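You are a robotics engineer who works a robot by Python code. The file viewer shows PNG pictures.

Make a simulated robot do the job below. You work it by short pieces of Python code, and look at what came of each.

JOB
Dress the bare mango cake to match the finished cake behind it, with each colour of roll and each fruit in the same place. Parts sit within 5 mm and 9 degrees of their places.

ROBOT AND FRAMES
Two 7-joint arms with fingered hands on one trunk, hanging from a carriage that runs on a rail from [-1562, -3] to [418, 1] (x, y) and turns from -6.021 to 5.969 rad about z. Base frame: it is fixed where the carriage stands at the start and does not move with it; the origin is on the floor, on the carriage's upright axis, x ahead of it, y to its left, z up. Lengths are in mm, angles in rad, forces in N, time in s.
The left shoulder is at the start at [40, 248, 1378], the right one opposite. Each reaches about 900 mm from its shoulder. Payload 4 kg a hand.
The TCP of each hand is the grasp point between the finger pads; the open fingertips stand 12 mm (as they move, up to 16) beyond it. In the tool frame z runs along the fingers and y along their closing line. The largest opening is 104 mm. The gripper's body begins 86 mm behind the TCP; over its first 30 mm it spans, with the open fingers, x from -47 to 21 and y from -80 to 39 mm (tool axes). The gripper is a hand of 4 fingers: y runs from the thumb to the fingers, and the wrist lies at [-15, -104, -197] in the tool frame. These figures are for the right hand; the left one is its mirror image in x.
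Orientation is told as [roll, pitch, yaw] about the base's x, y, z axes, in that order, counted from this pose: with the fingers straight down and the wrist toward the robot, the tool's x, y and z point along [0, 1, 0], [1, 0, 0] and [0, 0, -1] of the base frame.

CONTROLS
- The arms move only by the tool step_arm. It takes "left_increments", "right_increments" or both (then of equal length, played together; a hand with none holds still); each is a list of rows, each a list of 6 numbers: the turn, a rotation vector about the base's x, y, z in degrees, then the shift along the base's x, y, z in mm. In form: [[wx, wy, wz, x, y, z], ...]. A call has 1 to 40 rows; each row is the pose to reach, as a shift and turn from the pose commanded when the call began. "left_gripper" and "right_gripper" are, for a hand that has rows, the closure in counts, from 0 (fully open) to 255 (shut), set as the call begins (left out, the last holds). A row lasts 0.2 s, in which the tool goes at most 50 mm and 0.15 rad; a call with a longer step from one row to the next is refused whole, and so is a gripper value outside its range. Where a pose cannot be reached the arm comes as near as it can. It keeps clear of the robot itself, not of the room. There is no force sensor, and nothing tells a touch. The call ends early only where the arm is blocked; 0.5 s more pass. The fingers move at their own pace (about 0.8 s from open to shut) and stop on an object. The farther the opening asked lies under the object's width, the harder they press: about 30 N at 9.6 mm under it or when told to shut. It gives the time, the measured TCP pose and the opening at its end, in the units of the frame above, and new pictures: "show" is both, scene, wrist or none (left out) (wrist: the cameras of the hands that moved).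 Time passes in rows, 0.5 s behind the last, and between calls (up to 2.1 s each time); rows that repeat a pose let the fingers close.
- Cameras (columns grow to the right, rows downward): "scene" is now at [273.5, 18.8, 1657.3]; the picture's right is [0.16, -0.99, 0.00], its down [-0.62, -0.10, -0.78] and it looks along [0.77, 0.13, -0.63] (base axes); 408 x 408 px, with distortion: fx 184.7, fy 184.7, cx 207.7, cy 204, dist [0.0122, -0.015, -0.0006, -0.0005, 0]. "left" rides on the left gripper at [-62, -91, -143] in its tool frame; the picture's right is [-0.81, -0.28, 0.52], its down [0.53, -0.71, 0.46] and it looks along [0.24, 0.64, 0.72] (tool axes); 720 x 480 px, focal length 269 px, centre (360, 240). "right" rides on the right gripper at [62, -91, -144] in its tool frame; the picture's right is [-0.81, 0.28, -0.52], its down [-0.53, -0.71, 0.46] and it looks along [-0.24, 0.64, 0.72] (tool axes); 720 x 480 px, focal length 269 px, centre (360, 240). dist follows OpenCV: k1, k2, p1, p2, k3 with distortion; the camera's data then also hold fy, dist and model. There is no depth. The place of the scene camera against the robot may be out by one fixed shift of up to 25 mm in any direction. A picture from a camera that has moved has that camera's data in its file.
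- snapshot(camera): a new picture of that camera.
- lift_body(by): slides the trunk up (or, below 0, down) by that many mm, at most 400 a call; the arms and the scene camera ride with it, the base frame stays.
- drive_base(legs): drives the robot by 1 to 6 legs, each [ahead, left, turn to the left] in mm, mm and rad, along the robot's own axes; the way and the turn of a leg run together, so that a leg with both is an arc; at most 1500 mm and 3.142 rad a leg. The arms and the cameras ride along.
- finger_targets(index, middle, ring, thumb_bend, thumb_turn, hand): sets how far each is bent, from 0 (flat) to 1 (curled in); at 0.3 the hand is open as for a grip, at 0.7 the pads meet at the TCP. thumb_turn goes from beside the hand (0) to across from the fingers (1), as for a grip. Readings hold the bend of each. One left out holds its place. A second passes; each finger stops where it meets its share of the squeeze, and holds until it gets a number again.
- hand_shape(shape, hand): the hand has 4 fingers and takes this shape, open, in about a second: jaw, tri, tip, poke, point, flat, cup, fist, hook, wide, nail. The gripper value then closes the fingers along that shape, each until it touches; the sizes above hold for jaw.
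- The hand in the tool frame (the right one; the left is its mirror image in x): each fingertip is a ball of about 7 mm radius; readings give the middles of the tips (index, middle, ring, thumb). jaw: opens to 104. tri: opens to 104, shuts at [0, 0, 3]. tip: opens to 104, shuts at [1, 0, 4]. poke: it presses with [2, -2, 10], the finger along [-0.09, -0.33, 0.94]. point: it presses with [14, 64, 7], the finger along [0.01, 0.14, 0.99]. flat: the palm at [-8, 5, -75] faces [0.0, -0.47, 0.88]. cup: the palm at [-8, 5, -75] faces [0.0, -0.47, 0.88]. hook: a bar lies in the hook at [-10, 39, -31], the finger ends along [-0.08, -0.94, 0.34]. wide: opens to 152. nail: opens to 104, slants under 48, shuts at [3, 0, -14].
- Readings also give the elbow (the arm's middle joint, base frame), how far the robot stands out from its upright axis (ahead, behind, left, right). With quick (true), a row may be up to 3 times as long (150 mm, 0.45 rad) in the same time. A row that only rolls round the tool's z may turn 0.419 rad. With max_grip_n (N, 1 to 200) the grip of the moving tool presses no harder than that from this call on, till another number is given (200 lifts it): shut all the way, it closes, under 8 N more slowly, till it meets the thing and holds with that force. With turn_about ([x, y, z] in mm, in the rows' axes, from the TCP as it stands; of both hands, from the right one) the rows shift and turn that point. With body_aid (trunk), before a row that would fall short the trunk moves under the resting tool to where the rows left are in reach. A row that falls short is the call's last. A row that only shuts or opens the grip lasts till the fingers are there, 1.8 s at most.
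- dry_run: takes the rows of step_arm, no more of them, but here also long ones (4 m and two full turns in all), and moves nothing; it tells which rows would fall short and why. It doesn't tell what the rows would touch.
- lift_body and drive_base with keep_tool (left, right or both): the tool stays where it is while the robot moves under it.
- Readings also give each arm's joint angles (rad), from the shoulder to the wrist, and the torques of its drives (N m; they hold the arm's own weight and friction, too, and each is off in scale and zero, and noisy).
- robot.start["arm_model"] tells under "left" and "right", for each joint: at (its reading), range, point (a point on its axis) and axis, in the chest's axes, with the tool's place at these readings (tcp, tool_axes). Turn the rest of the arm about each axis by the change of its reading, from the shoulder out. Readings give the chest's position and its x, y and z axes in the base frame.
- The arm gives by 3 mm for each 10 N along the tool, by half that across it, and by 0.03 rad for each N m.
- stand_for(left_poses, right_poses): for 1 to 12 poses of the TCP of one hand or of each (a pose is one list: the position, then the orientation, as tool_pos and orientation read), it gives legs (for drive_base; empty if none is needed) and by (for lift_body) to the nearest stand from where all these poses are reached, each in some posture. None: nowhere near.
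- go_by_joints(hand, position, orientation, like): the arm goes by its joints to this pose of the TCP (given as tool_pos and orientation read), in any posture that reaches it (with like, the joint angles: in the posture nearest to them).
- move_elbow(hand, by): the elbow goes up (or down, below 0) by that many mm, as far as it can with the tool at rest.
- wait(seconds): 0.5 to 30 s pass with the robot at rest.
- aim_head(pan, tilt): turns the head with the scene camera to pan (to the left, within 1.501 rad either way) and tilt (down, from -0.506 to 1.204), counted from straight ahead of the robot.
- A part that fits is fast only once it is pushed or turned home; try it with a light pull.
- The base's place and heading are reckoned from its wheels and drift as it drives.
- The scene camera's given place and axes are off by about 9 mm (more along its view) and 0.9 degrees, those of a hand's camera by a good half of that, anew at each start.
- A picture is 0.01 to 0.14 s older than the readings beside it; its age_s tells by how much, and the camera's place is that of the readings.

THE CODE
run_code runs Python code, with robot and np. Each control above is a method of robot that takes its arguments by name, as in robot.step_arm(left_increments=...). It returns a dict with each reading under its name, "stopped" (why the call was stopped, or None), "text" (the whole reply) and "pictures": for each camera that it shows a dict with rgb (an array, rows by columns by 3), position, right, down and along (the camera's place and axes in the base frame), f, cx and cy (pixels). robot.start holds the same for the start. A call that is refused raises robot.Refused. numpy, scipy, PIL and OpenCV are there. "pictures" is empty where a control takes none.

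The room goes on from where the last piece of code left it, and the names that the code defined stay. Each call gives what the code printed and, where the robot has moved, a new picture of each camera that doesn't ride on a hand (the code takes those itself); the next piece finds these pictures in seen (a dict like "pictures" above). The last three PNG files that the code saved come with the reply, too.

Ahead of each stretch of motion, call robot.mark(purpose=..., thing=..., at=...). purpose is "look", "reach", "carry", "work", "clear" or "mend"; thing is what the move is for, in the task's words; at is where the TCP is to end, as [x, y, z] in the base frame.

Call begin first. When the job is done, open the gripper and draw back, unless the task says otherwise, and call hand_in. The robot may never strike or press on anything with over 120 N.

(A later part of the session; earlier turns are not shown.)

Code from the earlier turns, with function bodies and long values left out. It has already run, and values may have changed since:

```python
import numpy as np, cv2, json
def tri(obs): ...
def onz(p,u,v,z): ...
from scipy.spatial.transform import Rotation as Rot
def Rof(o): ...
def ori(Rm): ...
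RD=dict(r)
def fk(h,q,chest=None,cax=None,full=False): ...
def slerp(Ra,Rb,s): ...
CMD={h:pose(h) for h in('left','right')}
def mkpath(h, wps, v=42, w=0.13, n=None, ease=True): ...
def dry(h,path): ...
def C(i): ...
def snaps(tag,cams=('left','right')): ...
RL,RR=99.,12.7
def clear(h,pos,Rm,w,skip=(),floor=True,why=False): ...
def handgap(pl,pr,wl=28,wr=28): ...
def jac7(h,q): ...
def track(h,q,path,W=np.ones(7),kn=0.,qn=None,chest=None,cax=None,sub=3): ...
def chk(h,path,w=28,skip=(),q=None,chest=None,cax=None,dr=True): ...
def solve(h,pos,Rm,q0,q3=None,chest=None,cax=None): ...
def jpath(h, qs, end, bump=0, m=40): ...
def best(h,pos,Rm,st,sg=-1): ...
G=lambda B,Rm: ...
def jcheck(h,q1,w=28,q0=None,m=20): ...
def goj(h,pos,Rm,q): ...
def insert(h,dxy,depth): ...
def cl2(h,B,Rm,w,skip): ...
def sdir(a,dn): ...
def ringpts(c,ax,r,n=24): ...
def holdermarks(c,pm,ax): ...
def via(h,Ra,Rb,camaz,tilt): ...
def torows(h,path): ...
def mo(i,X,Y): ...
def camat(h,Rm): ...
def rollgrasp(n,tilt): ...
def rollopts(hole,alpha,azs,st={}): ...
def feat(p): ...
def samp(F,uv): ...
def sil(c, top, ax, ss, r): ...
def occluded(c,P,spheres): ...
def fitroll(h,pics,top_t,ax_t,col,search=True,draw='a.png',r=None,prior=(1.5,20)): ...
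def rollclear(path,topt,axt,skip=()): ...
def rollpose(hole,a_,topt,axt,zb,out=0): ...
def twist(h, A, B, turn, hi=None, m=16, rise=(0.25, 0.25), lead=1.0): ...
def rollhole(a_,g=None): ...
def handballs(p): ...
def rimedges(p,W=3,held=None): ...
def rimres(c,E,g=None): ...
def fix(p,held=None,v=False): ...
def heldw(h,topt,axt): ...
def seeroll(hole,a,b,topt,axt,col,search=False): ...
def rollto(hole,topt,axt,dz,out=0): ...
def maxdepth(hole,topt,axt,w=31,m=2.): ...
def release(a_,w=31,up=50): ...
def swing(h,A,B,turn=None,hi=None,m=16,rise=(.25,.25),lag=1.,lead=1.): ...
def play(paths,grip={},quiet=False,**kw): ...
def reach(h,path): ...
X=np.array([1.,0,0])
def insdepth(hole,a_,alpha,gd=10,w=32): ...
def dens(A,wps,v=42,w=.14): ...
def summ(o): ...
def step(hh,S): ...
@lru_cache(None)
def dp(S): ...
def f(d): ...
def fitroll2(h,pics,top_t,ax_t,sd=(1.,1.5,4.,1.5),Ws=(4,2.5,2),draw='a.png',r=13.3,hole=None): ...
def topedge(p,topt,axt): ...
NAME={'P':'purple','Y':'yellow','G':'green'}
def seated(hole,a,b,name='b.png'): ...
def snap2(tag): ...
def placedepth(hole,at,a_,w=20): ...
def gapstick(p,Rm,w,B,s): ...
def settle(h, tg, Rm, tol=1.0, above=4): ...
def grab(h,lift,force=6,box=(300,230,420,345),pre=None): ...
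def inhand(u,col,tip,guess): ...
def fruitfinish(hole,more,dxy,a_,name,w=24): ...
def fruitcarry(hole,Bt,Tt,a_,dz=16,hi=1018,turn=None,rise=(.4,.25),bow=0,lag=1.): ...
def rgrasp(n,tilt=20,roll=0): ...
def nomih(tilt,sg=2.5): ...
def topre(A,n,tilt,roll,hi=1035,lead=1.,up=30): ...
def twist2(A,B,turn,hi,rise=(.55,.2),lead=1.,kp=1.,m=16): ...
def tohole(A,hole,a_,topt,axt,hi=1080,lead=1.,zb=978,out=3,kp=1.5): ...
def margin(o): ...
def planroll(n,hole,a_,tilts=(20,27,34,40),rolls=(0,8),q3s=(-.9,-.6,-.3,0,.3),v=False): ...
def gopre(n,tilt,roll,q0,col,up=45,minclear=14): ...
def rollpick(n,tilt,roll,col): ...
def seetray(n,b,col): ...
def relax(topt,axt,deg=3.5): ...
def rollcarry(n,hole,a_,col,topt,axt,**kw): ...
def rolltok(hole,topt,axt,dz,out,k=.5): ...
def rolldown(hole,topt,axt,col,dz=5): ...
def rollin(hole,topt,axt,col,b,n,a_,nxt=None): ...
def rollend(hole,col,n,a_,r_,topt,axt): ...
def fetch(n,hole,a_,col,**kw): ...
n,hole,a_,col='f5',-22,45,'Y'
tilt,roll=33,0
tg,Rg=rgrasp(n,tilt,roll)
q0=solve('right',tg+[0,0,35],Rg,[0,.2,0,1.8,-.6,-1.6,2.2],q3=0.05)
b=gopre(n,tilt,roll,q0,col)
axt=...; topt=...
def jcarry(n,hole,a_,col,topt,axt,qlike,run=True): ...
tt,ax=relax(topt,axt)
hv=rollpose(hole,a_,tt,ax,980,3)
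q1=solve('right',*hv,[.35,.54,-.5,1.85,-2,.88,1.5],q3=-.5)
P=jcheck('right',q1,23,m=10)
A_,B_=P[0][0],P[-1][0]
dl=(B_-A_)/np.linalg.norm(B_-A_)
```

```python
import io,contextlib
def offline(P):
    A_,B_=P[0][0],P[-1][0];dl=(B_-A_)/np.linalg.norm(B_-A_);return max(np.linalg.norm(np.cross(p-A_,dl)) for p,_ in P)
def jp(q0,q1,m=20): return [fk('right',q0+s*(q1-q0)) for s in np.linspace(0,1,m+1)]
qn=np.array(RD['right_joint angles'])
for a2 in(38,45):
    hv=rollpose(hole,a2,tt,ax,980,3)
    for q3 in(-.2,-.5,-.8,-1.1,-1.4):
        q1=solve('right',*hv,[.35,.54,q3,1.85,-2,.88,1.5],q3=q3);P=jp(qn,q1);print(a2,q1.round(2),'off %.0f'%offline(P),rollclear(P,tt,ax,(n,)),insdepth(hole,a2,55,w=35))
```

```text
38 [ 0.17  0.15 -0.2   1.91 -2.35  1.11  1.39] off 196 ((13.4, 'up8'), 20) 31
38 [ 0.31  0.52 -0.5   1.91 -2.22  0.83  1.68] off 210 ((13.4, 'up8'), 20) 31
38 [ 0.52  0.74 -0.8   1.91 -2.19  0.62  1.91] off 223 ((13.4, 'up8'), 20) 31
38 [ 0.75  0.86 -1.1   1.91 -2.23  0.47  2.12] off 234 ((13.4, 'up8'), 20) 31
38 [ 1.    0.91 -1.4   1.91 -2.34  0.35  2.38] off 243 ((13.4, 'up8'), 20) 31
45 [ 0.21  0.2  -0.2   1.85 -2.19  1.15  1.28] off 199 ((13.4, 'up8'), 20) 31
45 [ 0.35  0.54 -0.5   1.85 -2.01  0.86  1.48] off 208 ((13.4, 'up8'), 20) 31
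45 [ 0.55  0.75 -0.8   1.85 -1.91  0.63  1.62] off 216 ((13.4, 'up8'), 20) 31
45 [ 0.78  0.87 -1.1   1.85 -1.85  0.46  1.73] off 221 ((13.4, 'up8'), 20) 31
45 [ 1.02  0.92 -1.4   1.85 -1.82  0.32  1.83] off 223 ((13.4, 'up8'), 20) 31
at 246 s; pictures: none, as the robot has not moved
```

```python
def flatpath(q0,q1,end,hi,m=24,rise=(.55,.2)):
    p0=CMD['right'][0];p1=end[0];sm=lambda x:np.sin(np.clip(x,0,1)*np.pi/2);out=[];Q=[];c=np.array(RD['chest position']);A=np.array(RD['chest axes']).T
    r0=CMD['right'][1]@fk('right',q0)[1].T;r1=end[1]@fk('right',q1)[1].T
    for s in np.linspace(0,1,m+1)[1:]:
        u=s*s*(3-2*s)*.6+.4*s;p=p0+(p1-p0)*u+X*30*np.sin(np.pi*s);p[2]=min(p0[2]+(hi-p0[2])*sm(s/rise[0]),p1[2]+(hi-p1[2])*sm((1-s)/rise[1]))
        q=q0+s*(q1-q0)
        for it in range(15):
            tp,Rq,J,ps=jac7('right',q);q[:4]+=np.linalg.pinv(J[:3,:4])@((A.T@(p-c)-tp)/1000)
        out.append((p,slerp(r0,r1,s)@fk('right',q)[1]));Q.append(q)
    return out,np.array(Q)
hv=rollpose(hole,45,tt,ax,980,3)
for q3 in(-.2,-.5,-.8):
    q1=solve('right',*hv,[.35,.54,q3,1.85,-2,.88,1.5],q3=q3);d_,Q=flatpath(qn,q1,hv,1110,rise=(.55,.3));path=mkpath('right',d_,w=.13);o=track('right',qn,path)
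    print(q3,len(path),summ(o),rollclear(path,tt,ax,(n,)),dry('right',path).split('\n')[0]);print(np.array([x[0] for x in o])[::3].round(2))
```

```text
-0.2 31 ('err 0.0 marg 0.37(j4) min|q6| 0.05 elby -414..-262 step 0.27', [1.6, 0.8, -2.1, 1.9, -0.7, -0.0, 1.0]) ((13.4, 'up8'), 30) every row is in reach
[[-0.16  0.3   0.04  1.86 -0.56 -1.58  2.26]
 [-0.29  0.41 -0.03  2.03 -0.66 -1.39  2.27]
 [-0.36  0.55 -0.11  2.11 -0.81 -1.23  2.26]
 [-0.37  0.69 -0.2   2.14 -0.98 -1.09  2.22]
 [-0.32  0.82 -0.29  2.13 -1.13 -0.94  2.15]
 [-0.22  0.92 -0.39  2.1  -1.27 -0.77  2.06]
 [-0.07  0.97 -0.5   2.06 -1.38 -0.56  1.94]
 [ 0.1   0.98 -0.61  2.02 -1.45 -0.31  1.78]
 [ 0.41  1.01 -0.87  1.97 -1.21 -0.11  1.39]
 [ 1.16  1.02 -1.64  1.91 -0.82 -0.09  1.04]
 [ 1.61  0.85 -2.12  1.85 -0.65 -0.05  0.96]]
-0.5 31 ('err 0.0 marg 0.36(j4) min|q6| 0.05 elby -422..-283 step 0.10', [0.6, 0.8, -0.9, 1.9, -1.9, 0.6, 1.7]) ((13.4, 'up8'), 30) every row is in reach
[[-0.16  0.3   0.03  1.86 -0.56 -1.59  2.26]
 [-0.29  0.42 -0.04  2.02 -0.66 -1.4   2.26]
 [-0.37  0.56 -0.11  2.12 -0.8  -1.23  2.25]
 [-0.38  0.71 -0.18  2.15 -0.95 -1.07  2.21]
 [-0.34  0.84 -0.26  2.15 -1.09 -0.91  2.16]
 [-0.25  0.95 -0.35  2.12 -1.23 -0.73  2.09]
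 [-0.1   1.01 -0.46  2.07 -1.36 -0.51  2.  ]
 [ 0.09  1.01 -0.57  2.02 -1.5  -0.25  1.9 ]
 [ 0.29  0.95 -0.68  1.96 -1.66  0.05  1.82]
 [ 0.49  0.87 -0.81  1.9  -1.79  0.35  1.72]
 [ 0.62  0.8  -0.91  1.85 -1.89  0.57  1.66]]
-0.8 31 ('err 0.0 marg 0.36(j4) min|q6| 0.00 elby -430..-282 step 0.20', [0.9, 0.9, -1.3, 1.9, -1.8, 0.4, 1.8]) ((13.4, 'up8'), 30) every row is in reach
[[-0.16  0.3   0.03  1.86 -0.56 -1.59  2.26]
 [-0.28  0.42 -0.04  2.02 -0.66 -1.41  2.25]
 [-0.37  0.57 -0.11  2.11 -0.79 -1.24  2.23]
 [-0.39  0.72 -0.17  2.15 -0.93 -1.07  2.19]
 [-0.37  0.87 -0.24  2.15 -1.06 -0.9   2.15]
 [-0.28  0.99 -0.32  2.13 -1.18 -0.72  2.08]
 [-0.13  1.05 -0.42  2.08 -1.31 -0.49  2.  ]
 [ 0.07  1.04 -0.54  2.03 -1.45 -0.22  1.9 ]
 [ 0.4   1.03 -0.81  1.97 -1.71 -0.    1.96]
 [ 0.82  1.   -1.21  1.9  -1.74  0.15  1.87]
 [ 0.92  0.9  -1.28  1.85 -1.83  0.37  1.79]]
at 246 s; pictures: scene
```

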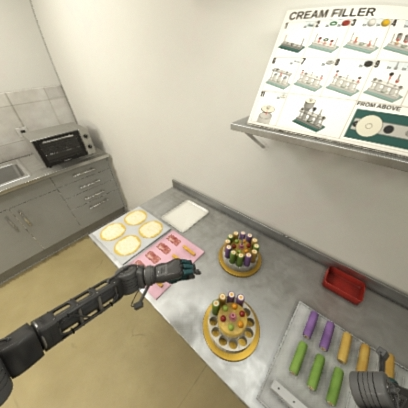

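```python
def hcarry(n,hole,a_,col,topt,axt,qlike,s1=.42,run=True):
    topt,axt=relax(topt,axt);hv=rollpose(hole,a_,topt,axt,980,3);q1=solve('right',*hv,qlike,q3=qlike[2]);qn=np.array(RD['right_joint angles'])
    P=jp(qn,q1,24);p0=CMD['right'][0];r0=CMD['right'][1]@P[0][1].T;k1=int(24*s1)
    leg=[((p0+(hv[0]-p0)*k/24)*.3+(P[k][0]+p0-P[0][0])*.7,r0@P[k][1]) for k in range(1,k1+1)];path=mkpath('right',leg,w=.13,v=45);o=track('right',qn,path)
    P2=jp(o[-1][0],q1,24);cl_=[rollclear([x],topt,axt,(n,))[0][0] for x in path+P2];print(len(path),summ(o),'off %.0f'%offline(P2),[int(x) for x in cl_],handgap([CMD['left']],P2),min(clear('right',p,R_,23,(n,)) for p,R_ in P2))
    if not run or min(cl_)<10 or not reach('right',path) or min(x[2][3][1] for x in o)<-420: return None
    robot.mark(purpose='carry',thing=NAME[col]+' roll',at=rollpose(hole,a_,topt,axt,880)[0].round(1).tolist())
    if not play({'right':path}): return None
    P2=jp(np.array(RD['right_joint angles']),q1,24)
    if min(rollclear([x],topt,axt,(n,))[0][0] for x in P2)<10 or RD['right_width']<17: print('stop');return None
    goj('right',*hv,q1)
    a,b=snap2('over %d'%hole);hw=heldw('right',topt,axt);fix(b,hw)
    topt,axt=fitroll2('right',[a,b],topt,axt,col,sd=(.8,1.5,4,1.5),Ws=(8,5,3,2),hole=hole);return topt,axt,a,b
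r_=hcarry(n,hole,45,col,topt,axt,[.35,.54,-.5,1.85,-2,.88,1.5])
```

```text
14 ('err 0.0 marg 0.42(j6) min|q6| 0.88 elby -344..-278 step 0.07', [0.0, 0.7, -0.5, 1.9, -1.2, -0.9, 2.3]) off 60 [38, 42, 51, 64, 81, 99, 113, 130, 145, 158, 173, 185, 193, 198, 198, 206, 203, 194, 183, 171, 159, 148, 138, 127, 118, 108, 99, 90, 81, 72, 63, 54, 46, 37, 29, 21, 15, 11, 13] (148, 22) 91.66085926774902
right pos [1072.6   34.  1105.4] err [ 0.01  1.36 -1.14] angerr [-0.1   0.14  0.05] w 23.9 q [0.017, 0.705, -0.457, 1.871, -1.229, -0.888, 2.286] elb [682.6, -346.0, 1122.3]
Traceback (most recent call last):
  File "code170", line 15, in <module>
    r_=hcarry(n,hole,45,col,topt,axt,[.35,.54,-.5,1.85,-2,.88,1.5])
  File "code170", line 12, in hcarry
    goj('right',*hv,q1)
    ~~~^^^^^^^^^^^^^^^^
  File "code58", line 9, in goj
    r=upd(robot.go_by_joints(hand=h,position=np.round(pos,2).tolist(),orientation=ori(Rm).round(5).tolist(),like=np.round(q,3).tolist()))
          ~~~~~~~~~~~~~~~~~~^^^^^^^^^^^^^^^^^^^^^^^^^^^^^^^^^^^^^^^^^^^^^^^^^^^^^^^^^^^^^^^^^^^^^^^^^^^^^^^^^^^^^^^^^^^^^^^^^^^^^^^^^^^^
Refused: it found no way there; nothing moved
at 249 s; pictures: scene
```

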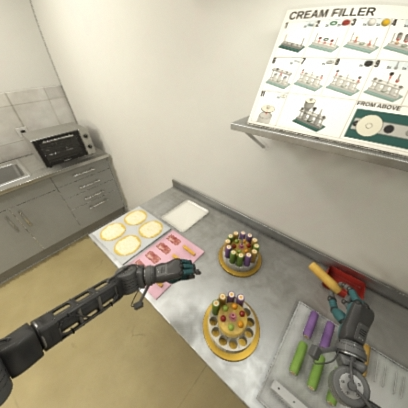

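```python
qn=np.array(RD['right_joint angles']);tt,ax=relax(topt,axt);hv=rollpose(hole,45,tt,ax,980,3);q1=solve('right',*hv,[.35,.54,-.5,1.85,-2,.88,1.5],q3=-.5)
print(q1,np.linalg.norm(fk('right',q1)[0]-hv[0]),np.degrees(Rot.from_matrix(fk('right',q1)[1]@hv[1].T).magnitude()),ori(hv[1]),np.abs(Rof(ori(hv[1]))-hv[1]).max())
for s in np.linspace(0,1,7):
    p,R_,pts=fk('right',qn+s*(q1-qn),full=True);cam=p+R_@np.array([62,-97,-150]);e_,w_=pts[3],pts[5];u_=np.clip((cam-e_)@(w_-e_)/((w_-e_)@(w_-e_)),0,1)
    print(p.round(),'elb',e_.round(),'wr',w_.round(),'cam-forearm %.0f'%np.linalg.norm(cam-e_-u_*(w_-e_)),'z',R_[:,2].round(2))
path=mkpath('right',jpath('right',[q1],hv,m=20),w=.1);o=track('right',qn,path);print(len(path),summ(o));print(dry('right',path))
u,=snaps('mid',['right']);fitroll2('right',[u],topt,axt,col,sd=(.6,1.2,4,2),Ws=(6,3,2));print(RD['right_width'])
```

```text
[ 0.35  0.55 -0.5   1.86 -2.01  0.86  1.49] 0.01732455507430232 1.8907439308023849e-06 [-0.94 -0.01  2.35] 4.440892098500626e-16
[1072.   34. 1107.] elb [ 682. -345. 1122.] wr [ 863.  -44. 1086.] cam-forearm 91 z [ 0.8   0.48 -0.36]
[1050.  103. 1127.] elb [ 691. -331. 1119.] wr [ 871.  -28. 1102.] cam-forearm 91 z [ 0.72  0.59 -0.37]
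[1019.  160. 1135.] elb [ 700. -318. 1117.] wr [ 878.  -13. 1119.] cam-forearm 91 z [ 0.65  0.65 -0.4 ]
[ 986.  201. 1130.] elb [ 709. -304. 1116.] wr [ 884.    2. 1137.] cam-forearm 91 z [ 0.6   0.67 -0.44]
[ 958.  225. 1114.] elb [ 718. -290. 1116.] wr [ 890.   16. 1156.] cam-forearm 91 z [ 0.57  0.66 -0.49]
[ 939.  233. 1092.] elb [ 728. -275. 1117.] wr [ 894.   30. 1176.] cam-forearm 91 z [ 0.56  0.63 -0.54]
[ 931.  225. 1070.] elb [ 737. -261. 1119.] wr [ 898.   44. 1197.] cam-forearm 87 z [ 0.57  0.57 -0.59]
24 ('err 0.0 marg 0.41(j3) min|q6| 0.06 elby -344..-259 step 0.17', [1.6, 0.8, -2.2, 1.9, -0.9, -0.1, 1.2])
every row is in reach
right fingertips at the last pose, as now bent (base frame): [[920.0, 239.0, 1067.0], [903.0, 193.0, 1111.0], [908.0, 194.0, 1128.0], [945.0, 213.0, 1067.0]]
ids [179]
fit [ 0.03  0.68 -0.63 -0.46  0.09] bottom sd [2.23 0.67] inl 81 [83] lean 97.5 
23.9
at 249 s; pictures: scene, a.png
```

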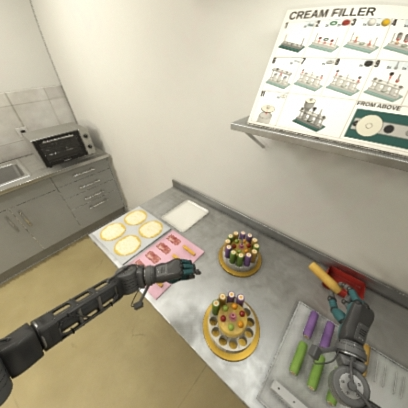

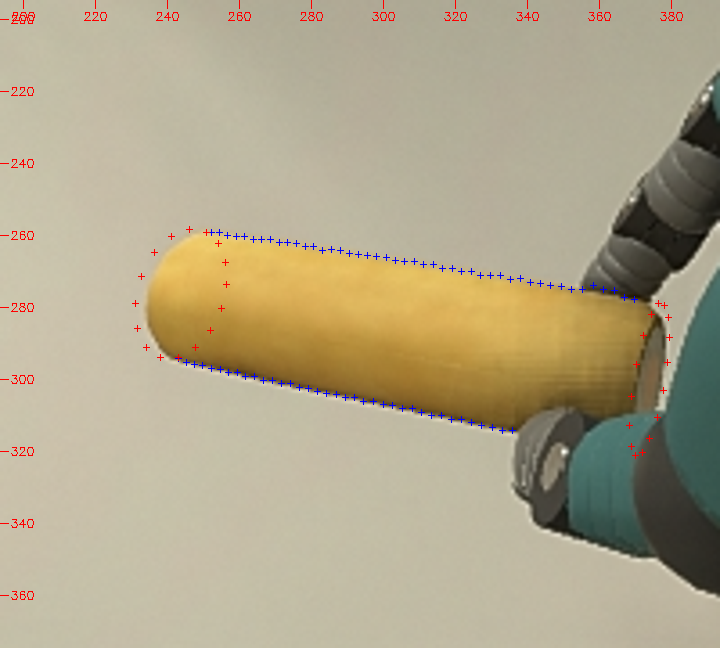

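```python
def camgap(q):
    p,R_,pts=fk('right',q,full=True);cam=p+R_@np.array([62,-97,-150]);e_,w_=pts[3],pts[5];u_=np.clip((cam-e_)@(w_-e_)/((w_-e_)@(w_-e_)),0,1);return np.linalg.norm(cam-e_-u_*(w_-e_))
def flatpath(q0,q1,end,hi,m=24,rise=(.55,.2),bow=0,q6b=0):
    p0=CMD['right'][0];p1=end[0];sm=lambda x:np.sin(np.clip(x,0,1)*np.pi/2);out=[];Q=[];c=np.array(RD['chest position']);A=np.array(RD['chest axes']).T
    r0=CMD['right'][1]@fk('right',q0)[1].T;r1=end[1]@fk('right',q1)[1].T
    for s in np.linspace(0,1,m+1)[1:]:
        u=s*s*(3-2*s)*.6+.4*s;p=p0+(p1-p0)*u+X*bow*np.sin(np.pi*s);p[2]=min(p0[2]+(hi-p0[2])*sm(s/rise[0]),p1[2]+(hi-p1[2])*sm((1-s)/rise[1]))
        q=q0+s*(q1-q0);q[5]+=q6b*np.sin(np.pi*s)
        for it in range(15):
            tp,Rq,J,ps=jac7('right',q);q[:4]+=np.linalg.pinv(J[:3,:4])@((A.T@(p-c)-tp)/1000)
        out.append((p,slerp(r0,r1,s)@fk('right',q)[1]));Q.append(q)
    return out,np.array(Q)
for a2 in(38,45,55):
    hv=rollpose(hole,a2,tt,ax,980,3);end=rollpose(hole,a2,tt,ax,878)
    for nm in('under','under.3','twist'):
        q1=solve('right',*hv,[.55,.75,-.9,1.85,1.2,-.6,-1.5],q3=-.9)
        d_=flatpath(qn,q1,hv,1108,q6b=.3 if nm=='under.3' else 0)[0] if nm!='twist' else twist2(CMD['right'],hv,-120,1108)
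        path=mkpath('right',d_,w=.14);o=track('right',qn,path);o3=track('right',o[-1][0],dens(hv,[end],v=25))
        print(a2,nm,len(path),summ(o),rollclear(path,tt,ax,(n,)),'cam %.0f'%min(camgap(x[0]) for x in o),'\n      down',summ(o3),o3[-1][2][3].round())
```

```text
38 under 19 ('err 0.0 marg 0.42(j4) min|q6| 0.27 elby -363..-287 step 0.19', [1.2, 0.9, -1.7, 1.9, 0.6, -0.3, -0.4]) ((13.4, 'up8'), 18) cam 91 
      down ('err 0.0 marg 0.62(j4) min|q6| 0.16 elby -285..-272 step 0.07', [0.9, 0.8, -1.5, 1.7, 0.4, -0.2, -0.4]) [ 832. -272. 1232.]
38 under.3 18 ('err 0.0 marg 0.46(j4) min|q6| 0.22 elby -385..-276 step 0.15', [1.4, 0.9, -1.9, 1.9, 0.3, -0.2, -0.0]) ((13.4, 'up8'), 17) cam 91 
      down ('err 0.0 marg 0.62(j4) min|q6| 0.15 elby -275..-265 step 0.09', [1.0, 0.8, -1.7, 1.7, 0.0, -0.2, -0.0]) [ 841. -266. 1248.]
38 twist 18 ('err 0.0 marg 0.50(j4) min|q6| 0.21 elby -374..-267 step 0.20', [1.5, 0.9, -2.0, 1.9, 0.0, -0.2, 0.3]) ((13.4, 'up8'), 17) cam 91 
      down ('err 0.0 marg 0.58(j3) min|q6| 0.15 elby -267..-260 step 0.09', [1.1, 0.8, -1.8, 1.7, -0.2, -0.2, 0.3]) [ 847. -260. 1260.]
45 under 20 ('err 0.0 marg 0.42(j4) min|q6| 0.07 elby -365..-275 step 0.19', [1.5, 0.9, -1.9, 1.9, 1.0, -0.1, -0.8]) ((13.4, 'up8'), 19) cam 91 
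      down ('err 0.0 marg 0.64(j3) min|q6| 0.00 elby -274..-257 step 0.07', [1.2, 0.8, -1.8, 1.7, 0.9, 0.0, -0.8]) [ 852. -258. 1272.]
45 under.3 19 ('err 0.0 marg 0.46(j4) min|q6| 0.04 elby -387..-268 step 0.17', [1.5, 0.9, -2.0, 1.9, 0.3, -0.0, -0.1]) ((13.4, 'up8'), 18) cam 91 
      down ('err 0.0 marg 0.55(j3) min|q6| 0.00 elby -268..-258 step 0.09', [1.1, 0.8, -1.8, 1.7, 0.2, 0.0, -0.2]) [ 851. -259. 1269.]
45 twist 18 ('err 0.0 marg 0.47(j3) min|q6| 0.04 elby -378..-264 step 0.24', [1.6, 0.9, -2.1, 1.9, -0.3, -0.0, 0.6]) ((13.4, 'up8'), 17) cam 91 
      down ('err 0.0 marg 0.50(j3) min|q6| 0.00 elby -264..-259 step 0.10', [1.1, 0.8, -1.8, 1.7, -0.5, 0.0, 0.5]) [ 850. -260. 1267.]
55 under 22 ('err 0.0 marg 0.42(j4) min|q6| 0.26 elby -364..-291 step 0.49', [1.1, 0.9, -1.5, 1.8, 2.0, -0.4, -2.0]) ((13.4, 'up8'), 21) cam 91 
      down ('err 0.0 marg 0.64(j7) min|q6| 0.36 elby -289..-272 step 0.08', [0.9, 0.8, -1.4, 1.6, 2.1, -0.4, -2.4]) [ 825. -272. 1221.]
55 under.3 20 ('err 0.0 marg 0.27(j3) min|q6| 0.05 elby -386..-243 step 0.21', [1.7, 0.8, -2.3, 1.8, 0.6, 0.2, -0.2]) ((13.4, 'up8'), 19) cam 91 
      down ('err 0.0 marg 0.29(j3) min|q6| 0.24 elby -242..-226 step 0.08', [1.4, 0.7, -2.1, 1.6, 0.5, 0.3, -0.4]) [ 870. -226. 1317.]
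55 twist 19 ('err 0.0 marg 0.20(j3) min|q6| 0.06 elby -383..-234 step 0.34', [1.8, 0.7, -2.4, 1.8, -2.4, -0.3, 2.8]) ((13.4, 'up8'), 18) cam 91 
      down ('err 0.0 marg 0.22(j3) min|q6| 0.26 elby -233..-216 step 0.07', [1.5, 0.7, -2.2, 1.6, -2.4, -0.3, 2.6]) [ 873. -217. 1329.]
at 249 s; pictures: none, as the robot has not moved
```

```python
for a2 in(38,50,58):
    hv=rollpose(hole,a2,tt,ax,980,3);end=rollpose(hole,a2,tt,ax,878)
    for q3,qb in((-.9,-.25),(-.6,0),(-.6,-.25)):
        q1=solve('right',*hv,[.55,.75,q3,1.85,1.2,-.6,-1.5],q3=q3)
        path=mkpath('right',flatpath(qn,q1,hv,1108,q6b=qb)[0],w=.14);o=track('right',qn,path);o3=track('right',o[-1][0],dens(hv,[end],v=25))
        print(a2,q3,qb,len(path),summ(o),rollclear(path,tt,ax,(n,)),insdepth(hole,a2,55,w=35),'\n      down',summ(o3))
```

```text
38 -0.9 -0.25 20 ('err 0.0 marg 0.41(j4) min|q6| 0.33 elby -344..-293 step 0.22', [1.1, 0.9, -1.5, 1.9, 0.8, -0.3, -0.7]) ((13.4, 'up8'), 19) 31 
      down ('err 0.0 marg 0.62(j4) min|q6| 0.19 elby -292..-276 step 0.05', [0.8, 0.8, -1.4, 1.7, 0.6, -0.2, -0.7])
38 -0.6 0 19 ('err 0.0 marg 0.41(j4) min|q6| 0.29 elby -350..-289 step 0.21', [1.2, 0.9, -1.6, 1.9, 0.7, -0.3, -0.5]) ((13.4, 'up8'), 18) 31 
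      down ('err 0.0 marg 0.62(j4) min|q6| 0.17 elby -288..-273 step 0.06', [0.9, 0.8, -1.5, 1.7, 0.4, -0.2, -0.5])
38 -0.6 -0.25 21 ('err 0.0 marg 0.42(j4) min|q6| 0.36 elby -342..-295 step 0.23', [1.0, 0.9, -1.4, 1.9, 0.8, -0.4, -0.8]) ((13.4, 'up8'), 20) 31 
      down ('err 0.0 marg 0.62(j4) min|q6| 0.20 elby -294..-277 step 0.05', [0.8, 0.8, -1.4, 1.7, 0.7, -0.2, -0.8])
50 -0.9 -0.25 22 ('err 0.0 marg 0.42(j4) min|q6| 0.36 elby -344..-296 step 0.32', [1.0, 0.9, -1.4, 1.8, 1.7, -0.4, -1.7]) ((13.4, 'up8'), 21) 29 
      down ('err 0.0 marg 0.72(j4) min|q6| 0.31 elby -295..-277 step 0.09', [0.8, 0.8, -1.3, 1.6, 1.9, -0.3, -2.1])
50 -0.6 0 21 ('err 0.0 marg 0.42(j4) min|q6| 0.12 elby -352..-282 step 0.58', [1.3, 0.9, -1.7, 1.8, 1.9, -0.2, -1.8]) ((13.4, 'up8'), 20) 29 
      down ('err 0.0 marg 0.72(j4) min|q6| 0.21 elby -286..-273 step 0.09', [0.9, 0.8, -1.5, 1.6, 2.0, -0.2, -2.2])
50 -0.6 -0.25 23 ('err 0.0 marg 0.43(j4) min|q6| 0.40 elby -342..-297 step 0.30', [0.9, 0.9, -1.3, 1.8, 1.6, -0.4, -1.7]) ((13.4, 'up8'), 22) 29 
      down ('err 0.0 marg 0.72(j4) min|q6| 0.33 elby -296..-278 step 0.09', [0.7, 0.8, -1.3, 1.6, 1.8, -0.3, -2.1])
58 -0.9 -0.25 24 ('err 0.0 marg 0.43(j4) min|q6| 0.59 elby -344..-291 step 0.30', [0.8, 0.9, -1.1, 1.7, 1.8, -0.6, -2.0]) ((13.4, 'up8'), 23) 27 
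      down ('err 0.0 marg 0.68(j7) min|q6| 0.56 elby -290..-271 step 0.07', [0.7, 0.7, -1.1, 1.5, 1.9, -0.6, -2.3])
58 -0.6 0 22 ('err 0.0 marg 0.42(j4) min|q6| 0.38 elby -350..-291 step 0.44', [1.0, 0.9, -1.4, 1.7, 2.0, -0.5, -2.1]) ((13.4, 'up8'), 21) 27 
      down ('err 0.0 marg 0.60(j7) min|q6| 0.47 elby -289..-270 step 0.07', [0.8, 0.8, -1.3, 1.5, 2.1, -0.5, -2.4])
58 -0.6 -0.25 24 ('err 0.0 marg 0.43(j4) min|q6| 0.61 elby -342..-290 step 0.31', [0.8, 0.8, -1.1, 1.7, 1.8, -0.6, -2.0]) ((13.4, 'up8'), 23) 27 
      down ('err 0.0 marg 0.70(j7) min|q6| 0.58 elby -289..-271 step 0.07', [0.6, 0.7, -1.0, 1.5, 1.9, -0.6, -2.3])
at 249 s; pictures: none, as the robot has not moved
```

```python
a_=55;hv=rollpose(hole,a_,tt,ax,982,3);q1=solve('right',*hv,[.55,.75,-.7,1.85,1.2,-.6,-1.5],q3=-.7)
path=mkpath('right',flatpath(qn,q1,hv,1108,q6b=-.3)[0],w=.13);o=chk('right',path,23,(n,),dr=False);print(summ(o),rollclear(path,tt,ax,(n,)))
if reach('right',path):
    robot.mark(purpose='carry',thing='yellow roll',at=rollpose(hole,a_,tt,ax,880)[0].round(1).tolist())
    if play({'right':path}):
        a,b=snap2('over');fix(b,heldw('right',tt,ax))
        topt,axt=fitroll2('right',[a,b],tt,ax,col,sd=(.8,1.5,4,1.5),Ws=(8,5,3,2),hole=hole);top,ax_=heldw('right',topt,axt)
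        if np.linalg.norm((top+RL*ax_-rollhole(hole))[:2])<14:
            topt,axt,a,b=rolldown(hole,topt,axt,col);print(maxdepth(hole,topt,axt,w=35))
```

```text
right rows 26 min clear (94.0, 'up8', [0.0, 18.0, 4.0, 7.0]) at 25 forearm 134 ikerr 0.0 end q [ 0.82  0.87 -1.1   1.77  1.73 -0.56 -1.9 ] elb [ 823. -295. 1229.] min elb y -343.0
('err 0.0 marg 0.43(j4) min|q6| 0.56 elby -342..-294 step 0.28', [0.8, 0.9, -1.1, 1.8, 1.7, -0.6, -1.9]) ((14.6, 'up8'), 25)
right pos [ 929.8  224.9 1071.7] err [-1.23  0.38 -0.37] angerr [-0.05  0.08  0.  ] w 23.1 q [0.805, 0.857, -1.086, 1.765, 1.716, -0.567, -1.883] elb [821.2, -288.3, 1229.4]
ids [180, 181]
fix right 182 edges 0 pts [ 0.   -0.32  0.71 -0.    0.01  0.04] med 0.01
fit [ 1.11 -1.77 -2.07 -1.05  0.22] bottom sd [0.14 0.23] inl 167 [87, 82] lean 2.2 ('bottom-hole', array([ 2.95,  4.98, 78.47]))
hand clear 24.5 (157, 0)
ids [182, 183]
fix right 161 edges 0 pts [ 0.1  -0.66 -0.11  0.01 -0.01  0.05] med 0.21
fit [ 0.03  0.21 -0.36  0.05  0.3 ] bottom sd [0.16 0.55] inl 109 [34, 75] lean 0.6 ('bottom-hole', array([ 0.01, -0.04,  4.66]))
(array([-0.01,  0.04]), np.float64(4.6626866649681915), np.float64(26.0), (2.2, 'ph300', [0.0, 30.0, -3.0, 8.0]))
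at 256 s; pictures: scene, a.png, b.png
```

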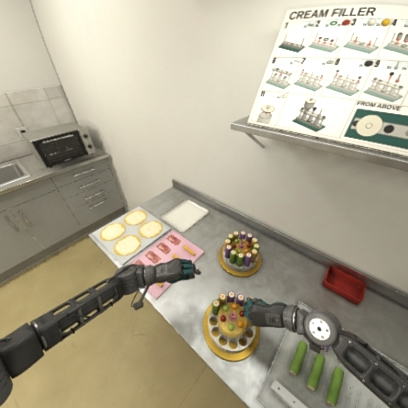

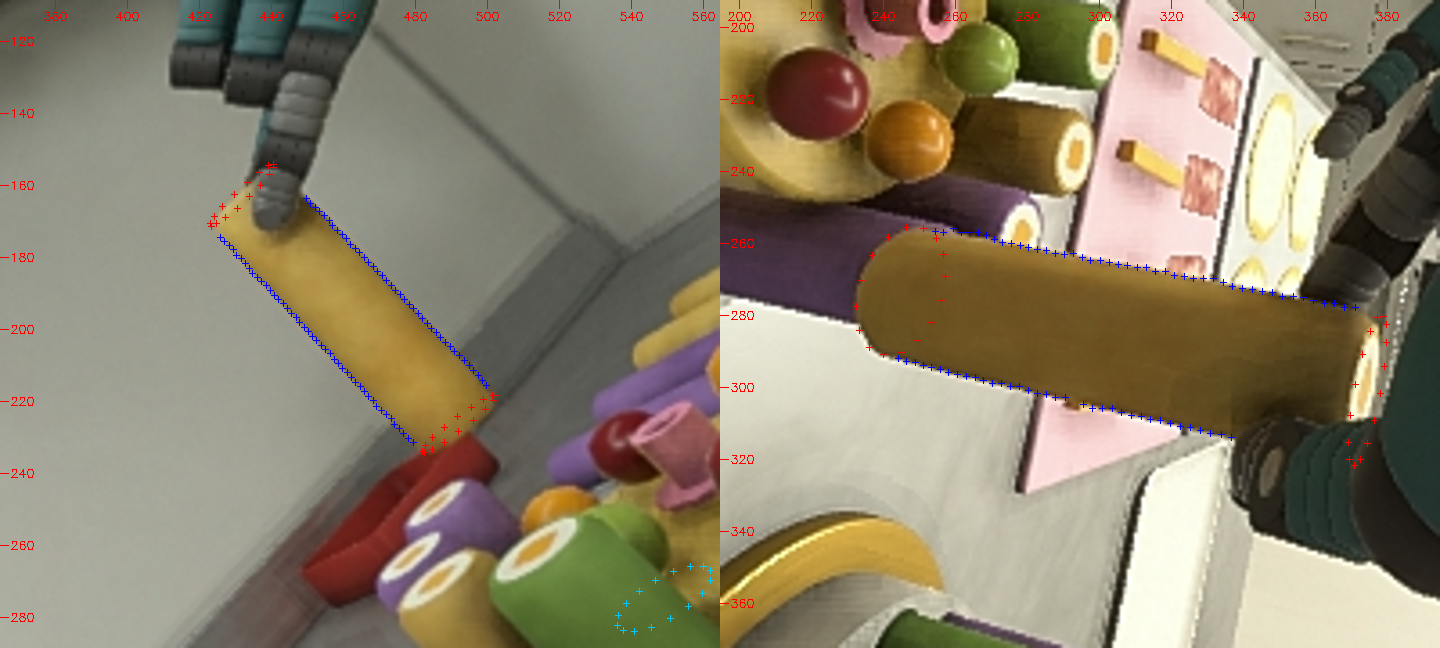

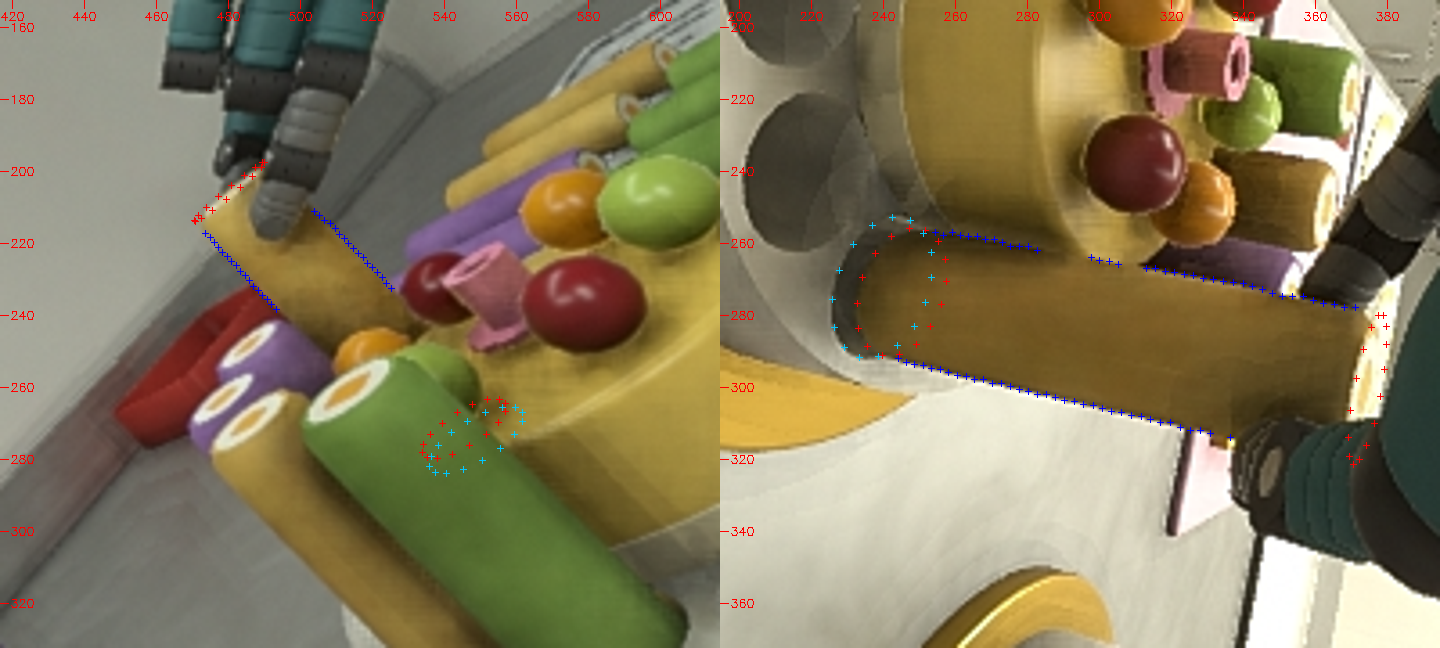

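```python
print(rollin(hole,topt,axt,col,b,n,a_))
for n2_,h2,a2 in(('n3',-52,12),):
    sc,tilt,roll,q0,c_,o,p2=planroll(n2_,h2,a2,tilts=(25,30,33),rolls=(0,6,10),v=True);print(tilt,roll,c_,[insdepth(h2,x,87-tilt,w=35) for x in(5,10,15,20)])
    tg,Rg=rgrasp(n2_,tilt,roll);q1=solve('right',tg+[0,0,45],Rg,q0,q3=q0[2]);P=jcheck('right',q1,35);print(offline(P),[int(p[2]) for p,_ in P])
```

```text
depth 26.0 (2.3, 'ph300', [0.0, 29.0, -3.0, 8.0])
ids [184, 185]
top edge -0.2 -0.2 w 23.1
fit [0.13 0.04 0.49 0.47 0.27] bottom sd [0.2  1.17] inl 92 [21, 72] lean 0.4 ('bottom-hole', array([ 0.6 , -1.02, -7.81]))
right pos [ 921.4  200.1 1048.4] err [-0.46 -1.31  0.4 ] angerr [ 0.19 -0.04  0.  ] w 34.5 q [0.766, 0.918, -1.105, 1.805, 1.724, -0.548, -1.904] elb [817.1, -313.4, 1227.6]
ids [186, 187]
True
    -0.22 33 6 [-0.24  0.26 -0.3   2.03 -0.59 -1.84  2.56] ('err 0.3 marg 0.15(j6) min|q6| 0.75 elby -343..-275 step 0.31', [0.7, 0.8, -1.4, 1.9, -0.2, -0.8, 0.2])
    -0.22 33 0 [-0.22  0.19 -0.3   1.98 -0.73 -1.86  2.47] ('err 0.3 marg 0.13(j6) min|q6| 0.74 elby -339..-251 step 0.30', [0.6, 0.8, -1.3, 1.9, -0.2, -0.7, 0.1])
    -0.26 30 6 [-0.21  0.29 -0.3   2.03 -0.52 -1.89  2.53] ('err 0.3 marg 0.11(j6) min|q6| 0.77 elby -344..-274 step 0.31', [0.7, 0.8, -1.4, 1.9, -0.3, -0.8, 0.2])
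    -0.26 30 0 [-0.19  0.21 -0.3   1.97 -0.68 -1.91  2.44] ('err 0.3 marg 0.09(j6) min|q6| 0.76 elby -340..-252 step 0.30', [0.6, 0.8, -1.3, 1.9, -0.3, -0.8, 0.2])
33 6 (3.2, 'tray') [20, 25, 25, 25]
right joint path min clear (6.6, 'n1', [0.0, 25.0, 4.0, 7.0]) at 16 min z 911.0 min elb y -311.0 q [-0.23  0.27 -0.3   2.06 -0.58 -1.87  2.54]
116.01664180642493 [1048, 1030, 1013, 998, 984, 972, 961, 952, 944, 937, 931, 926, 921, 917, 914, 912, 911, 911, 914, 920, 929]
at 261 s; pictures: scene, a.png, c.png
```

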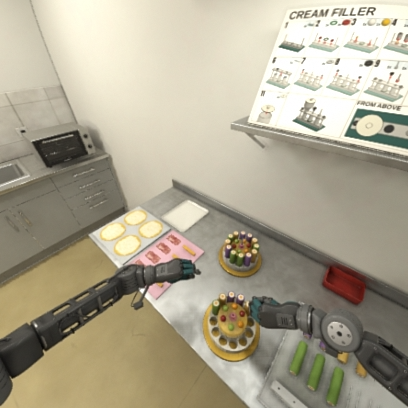

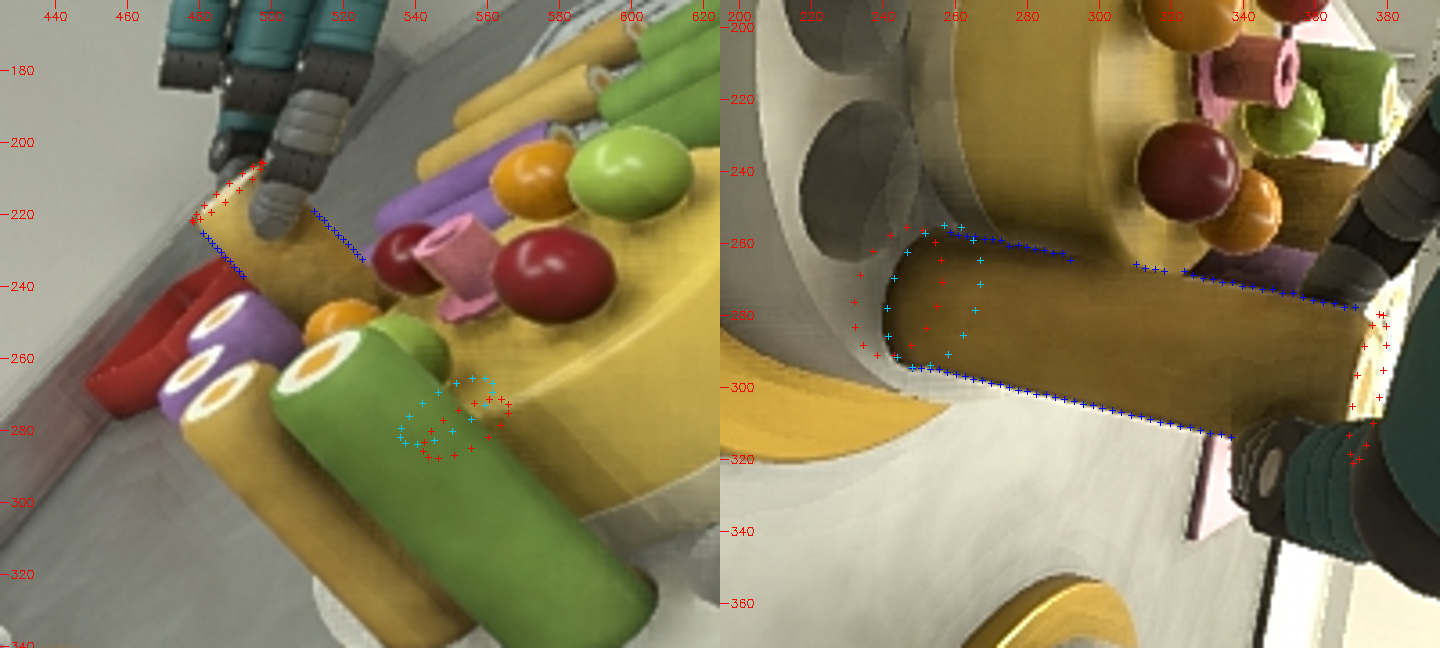

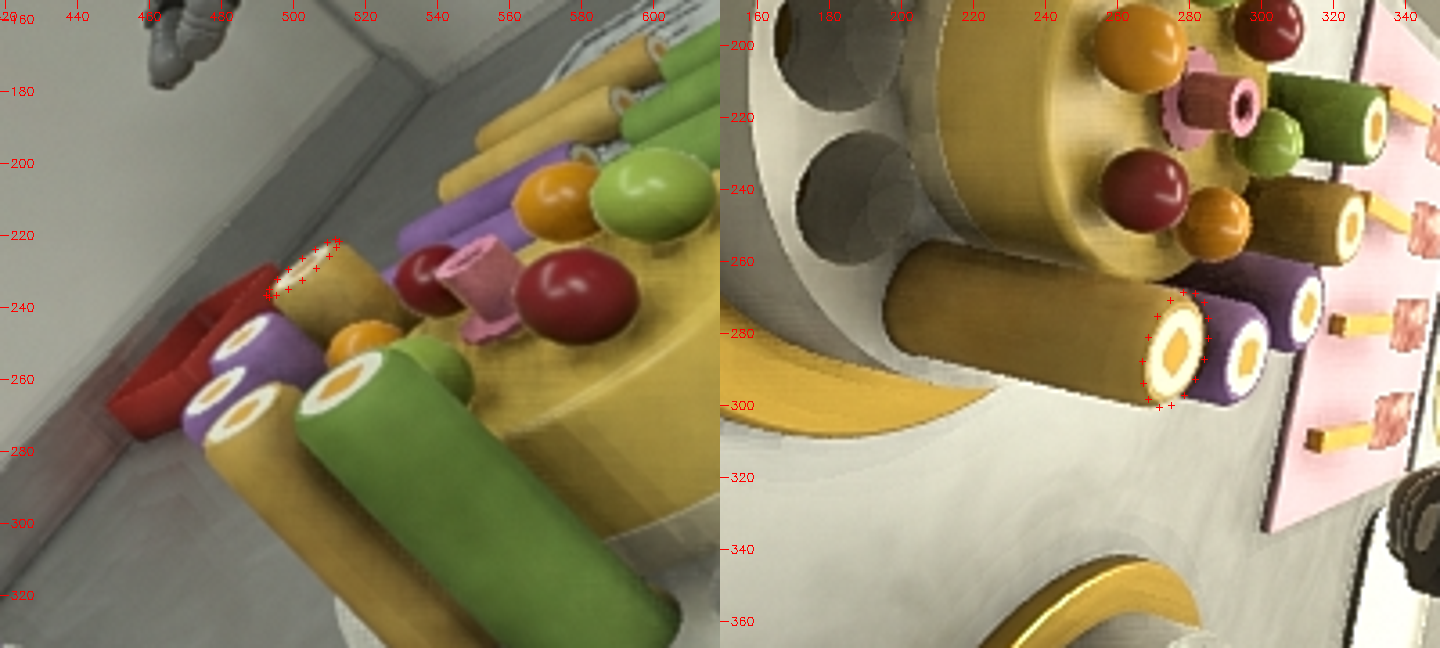

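```python
n,hole,a_,col='n3',-52,14,'G'
for tilt,roll in((33,5),):
    tg,Rg=rgrasp(n,tilt,roll);print(clear('right',tg,Rg,35,(n,),True,True))
    for q3 in(-.2,-.1,0,.1):
        for up in(70,90):
            q1=solve('right',tg+[0,0,up],Rg,[0,.2,q3,1.8,-.6,-1.6,2.2],q3=q3);P=jp(np.array(RD['right_joint angles']),q1)
            tt,ax=nomih(tilt);A=(tg+[0,0,40],Rg);o=track('right',q1,[(tg+[0,0,40],Rg),(tg,Rg),A]+tohole(A,hole,a_,tt,ax))
            print(q3,up,q1.round(2),fk('right',q1,full=True)[2][3].round(),'clr %.0f'%min(clear('right',p,R_,35) for p,R_ in P),summ(o))
```

```text
(3.4, 'tray', [0.0, 25.0, 4.0, 7.0])
-0.2 70 [-0.26  0.09 -0.2   2.11 -0.76 -1.82  2.34] [ 516. -236. 1057.] clr 8 ('err 0.0 marg 0.23(j4) min|q6| 0.85 elby -345..-237 step 0.16', [0.8, 0.8, -1.2, 2.1, 0.1, -0.8, -0.1])
-0.2 90 [-0.25  0.09 -0.2   2.16 -0.77 -1.87  2.3 ] [ 520. -233. 1056.] clr 15 ('err 0.0 marg 0.23(j4) min|q6| 0.85 elby -345..-236 step 0.16', [0.8, 0.8, -1.2, 2.1, 0.1, -0.8, -0.1])
-0.1 70 [-0.29 -0.11 -0.1   2.11 -0.91 -1.68  2.21] [ 477. -187. 1060.] clr 19 ('err 0.0 marg 0.23(j4) min|q6| 0.84 elby -336..-190 step 0.15', [0.7, 0.8, -1.1, 2.1, 0.1, -0.9, -0.2])
-0.1 90 [-0.28 -0.13 -0.1   2.16 -0.93 -1.71  2.16] [ 477. -180. 1060.] clr 33 ('err 0.0 marg 0.23(j4) min|q6| 0.84 elby -336..-187 step 0.15', [0.7, 0.8, -1.1, 2.1, 0.1, -0.9, -0.2])
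0 70 [-0.3  -0.32 -0.    2.11 -1.04 -1.52  2.1 ] [ 445. -133. 1075.] clr 42 ('err 0.0 marg 0.09(j2) min|q6| 0.81 elby -323..-137 step 0.14', [0.6, 0.8, -1.0, 2.1, 0.1, -0.9, -0.2])
0 90 [-0.29 -0.35 -0.    2.16 -1.07 -1.54  2.05] [ 444. -122. 1077.] clr 58 ('err 0.0 marg 0.07(j2) min|q6| 0.81 elby -322..-131 step 0.14', [0.6, 0.8, -1.0, 2.1, 0.1, -0.9, -0.3])
0.1 70 [-0.29 -0.52  0.1   2.11 -1.15 -1.36  2.02] [ 425.  -80. 1097.] clr 52 ('err 0.0 marg 0.00(j2) min|q6| 0.78 elby -318..-113 step 0.14', [0.5, 0.8, -1.0, 2.1, 0.1, -0.9, -0.3])
0.1 90 [-0.28 -0.56  0.1   2.16 -1.18 -1.36  1.96] [ 423.  -67. 1103.] clr 67 ('err 0.0 marg 0.00(j2) min|q6| 0.78 elby -318..-114 step 0.14', [0.5, 0.8, -1.0, 2.1, 0.1, -0.9, -0.3])
at 261 s; pictures: none, as the robot has not moved
```

```python
def postq2(pos,Rm,q2):
    q=np.array([0,q2,-.1,1.8,-.7,-1.6,2.2]);c=np.array(RD['chest position']);A=np.array(RD['chest axes']).T;Wi=np.array([1,1e-8,1,1,1,1,1.])
    for it in range(80):
        tp,Rq,J,ps=jac7('right',q);e=np.r_[(A.T@(pos-c)-tp)/1000,cv2.Rodrigues(A.T@Rm@Rq.T)[0].ravel()]
        if np.linalg.norm(e)<1e-5: break
        dq=(J*Wi).T@np.linalg.solve((J*Wi)@J.T+1e-6*np.eye(6),e);q=q+dq*min(1,.3/np.abs(dq).max())
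    return q
def gopre(n,tilt,roll,q2,col,run=True):
    tg,Rg=rgrasp(n,tilt,roll);print('grasp clear',clear('right',tg,Rg,35,(n,),True,True));qn=np.array(RD['right_joint angles'])
    for up in(45,60,80,100,120):
        q1=postq2(tg+[0,0,up],Rg,q2);P=jp(qn,q1,30);mc=min(clear('right',p,R_,35) for p,R_ in P)
        if mc>=18: break
    o=track('right',q1,[(tg+[0,0,up/2],Rg),(tg,Rg)]);print('up',up,'clear %.0f off %.0f'%(mc,offline(P)),q1.round(2),summ(o))
    if mc<18 or not run or margin(o)<.1: return None
    robot.mark(purpose='reach',thing=NAME[col]+' roll',at=tg.round(1).tolist())
    try: goj('right',tg+[0,0,up],Rg,q1)
    except robot.Refused as e: print('REFUSED',e);return None
    b,=snaps('pre '+n,['right']);return b
def fetch(n,col,tilt,roll,q2):
    b=gopre(n,tilt,roll,q2,col)
    if b is None: return None
    seetray(n,b,col);tg,Rg=rgrasp(n,tilt,roll)
    if not reach('right',mkpath('right',[(tg,Rg)],v=20)): return None
    topt,axt,ok=rollpick(n,tilt,roll,col)
    return (topt,axt) if ok else None
res=fetch(n,col,33,5,-.03);print(res)
```

```text
grasp clear (3.4, 'tray', [0.0, 25.0, 4.0, 7.0])
up 100 clear 22 off 105 [-0.26 -0.03 -0.15  2.18 -0.87 -1.81  2.2 ] ('err 0.0 marg 0.31(j6) min|q6| 1.60 elby -212..-209 step 0.14', [-0.3, -0.0, -0.1, 1.9, -0.8, -1.6, 2.4])
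right pos [886.2 -85.9 984.7] err [-0.68 -0.03  0.33] angerr [-0.13 -0.23 -0.2 ] w 34.5 q [-0.241, 0.066, -0.199, 2.175, -0.798, -1.878, 2.274] elb [520.4, -226.7, 1056.0]
t 266.1
ids [188]
fit [ 0.02  0.34  0.02 -0.1   0.27] bottom sd [0.   0.28] inl 63 [63] lean 90.0 
tray shift [ 0.   -0.03  0.33] [ 1. -0.  0.]
ids [189]
err [ 1.04 -0.39  0.1 ] 34.5
ids [190]
tcp-target [ 0.96 -0.24 -0.05] w 24.6
lifted width 23.8
ids [191]
fit [-0.29  0.71 -0.31  0.71  0.23] bottom sd [0.17 0.79] inl 81 [81] lean 83.6 
[-8.54 -0.17 -4.32] [ 0.77 -0.01  0.64] sag 6.4 top edge 1.6000000000000085
(array([-8.54, -0.17, -4.32]), array([ 0.77, -0.01,  0.64]))
at 271 s; pictures: scene, b.png, a.png
```

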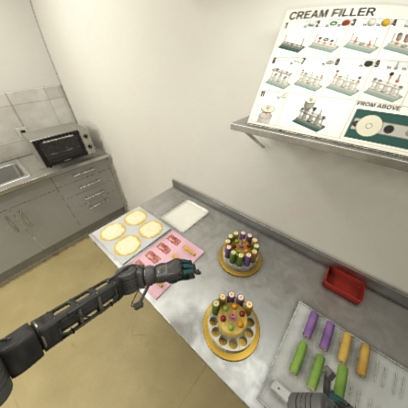

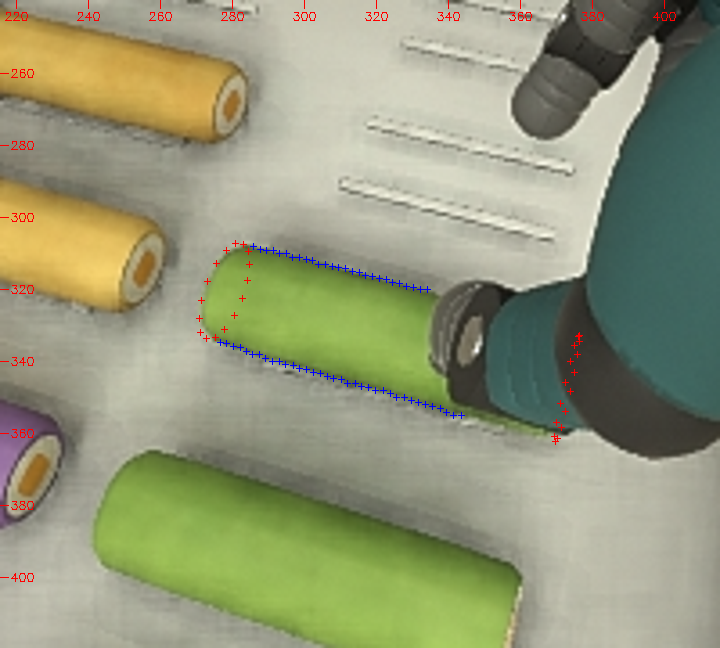

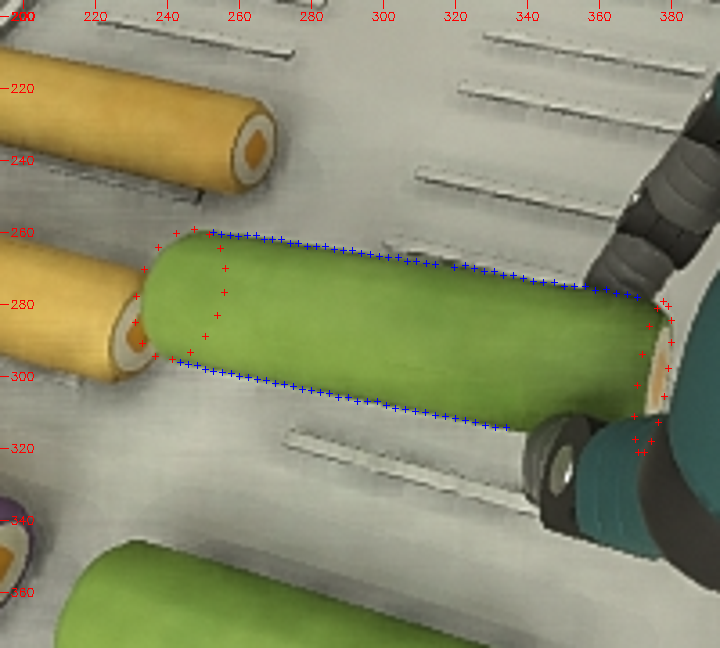

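```python
def place(n,hole,a_,col,res,**kw):
    global topt,axt,a,b
    r_=rollcarry(n,hole,a_,col,*res,**kw)
    if not r_: return False
    topt,axt,a,b=r_;top,ax=heldw('right',topt,axt)
    if np.linalg.norm((top+RL*ax-rollhole(hole))[:2])>14 or RD['right_width']<17: return False
    topt,axt,a,b=rolldown(hole,topt,axt,col)
    return rollin(hole,topt,axt,col,b,n,a_)
print(place(n,hole,a_,col,res))
```

```text
right rows 25 min clear (39.7, 'n2', [0.0, -21.0, 8.0, 4.0]) at 0 forearm 136 ikerr 0.0 end q [ 0.74  0.84 -1.23  2.11  0.07 -0.84 -0.06] elb [ 811. -293. 1211.] min elb y -344.0
('err 0.0 marg 0.23(j4) min|q6| 0.84 elby -343..-240 step 0.16', [0.7, 0.8, -1.2, 2.1, 0.1, -0.8, -0.1]) ((12.2, 'up-22'), 24) hands (162, 24)
right pos [ 909.8  196.4 1069.1] err [ 0.62 -0.82  1.56] angerr [ 0.07 -0.42  0.03] w 22.2 q [0.749, 0.838, -1.23, 2.105, 0.059, -0.846, -0.061] elb [811.6, -295.4, 1211.7]
ids [192, 193]
fix right 193 edges 0 pts [-0.28  0.2  -0.36  0.01 -0.01  0.02] med 0.22
fit [ 1.18 -1.25  0.74 -0.09  0.12] bottom sd [0.15 0.16] inl 151 [86, 72] lean 0.3 ('bottom-hole', array([ 2.73, -1.19, 75.29]))
hand clear 21.9 (161, 0)
ids [194, 195]
fix right 172 edges 0 pts [-0.37 -0.35 -0.06  0.01 -0.01  0.03] med 0.18
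fit [ 0.09  0.11 -0.01  0.04  0.16] bottom sd [0.28 0.24] inl 115 [45, 72] lean 0.4 ('bottom-hole', array([-0.28,  0.83,  4.11]))
depth 24.0 (2.7, 'ph300', [0.0, 26.0, 0.0, 7.0])
ids [196, 197]
top edge 0.0 0.0 w 22.2
fit [ 0.3  -0.43 -0.11  0.04  0.16] bottom sd [0.43 0.42] inl 109 [34, 76] lean 0.2 ('bottom-hole', array([-0.84,  0.3 , -6.27]))
right pos [ 895.5  182.3 1049.9] err [-0.42  0.16  1.9 ] angerr [0.12 0.05 0.03] w 33.5 q [0.679, 0.867, -1.232, 2.135, -0.023, -0.831, -0.019] elb [801.4, -309.2, 1201.8]
ids [198, 199]
True
at 282 s; pictures: scene, b.png, a.png, c.png
```

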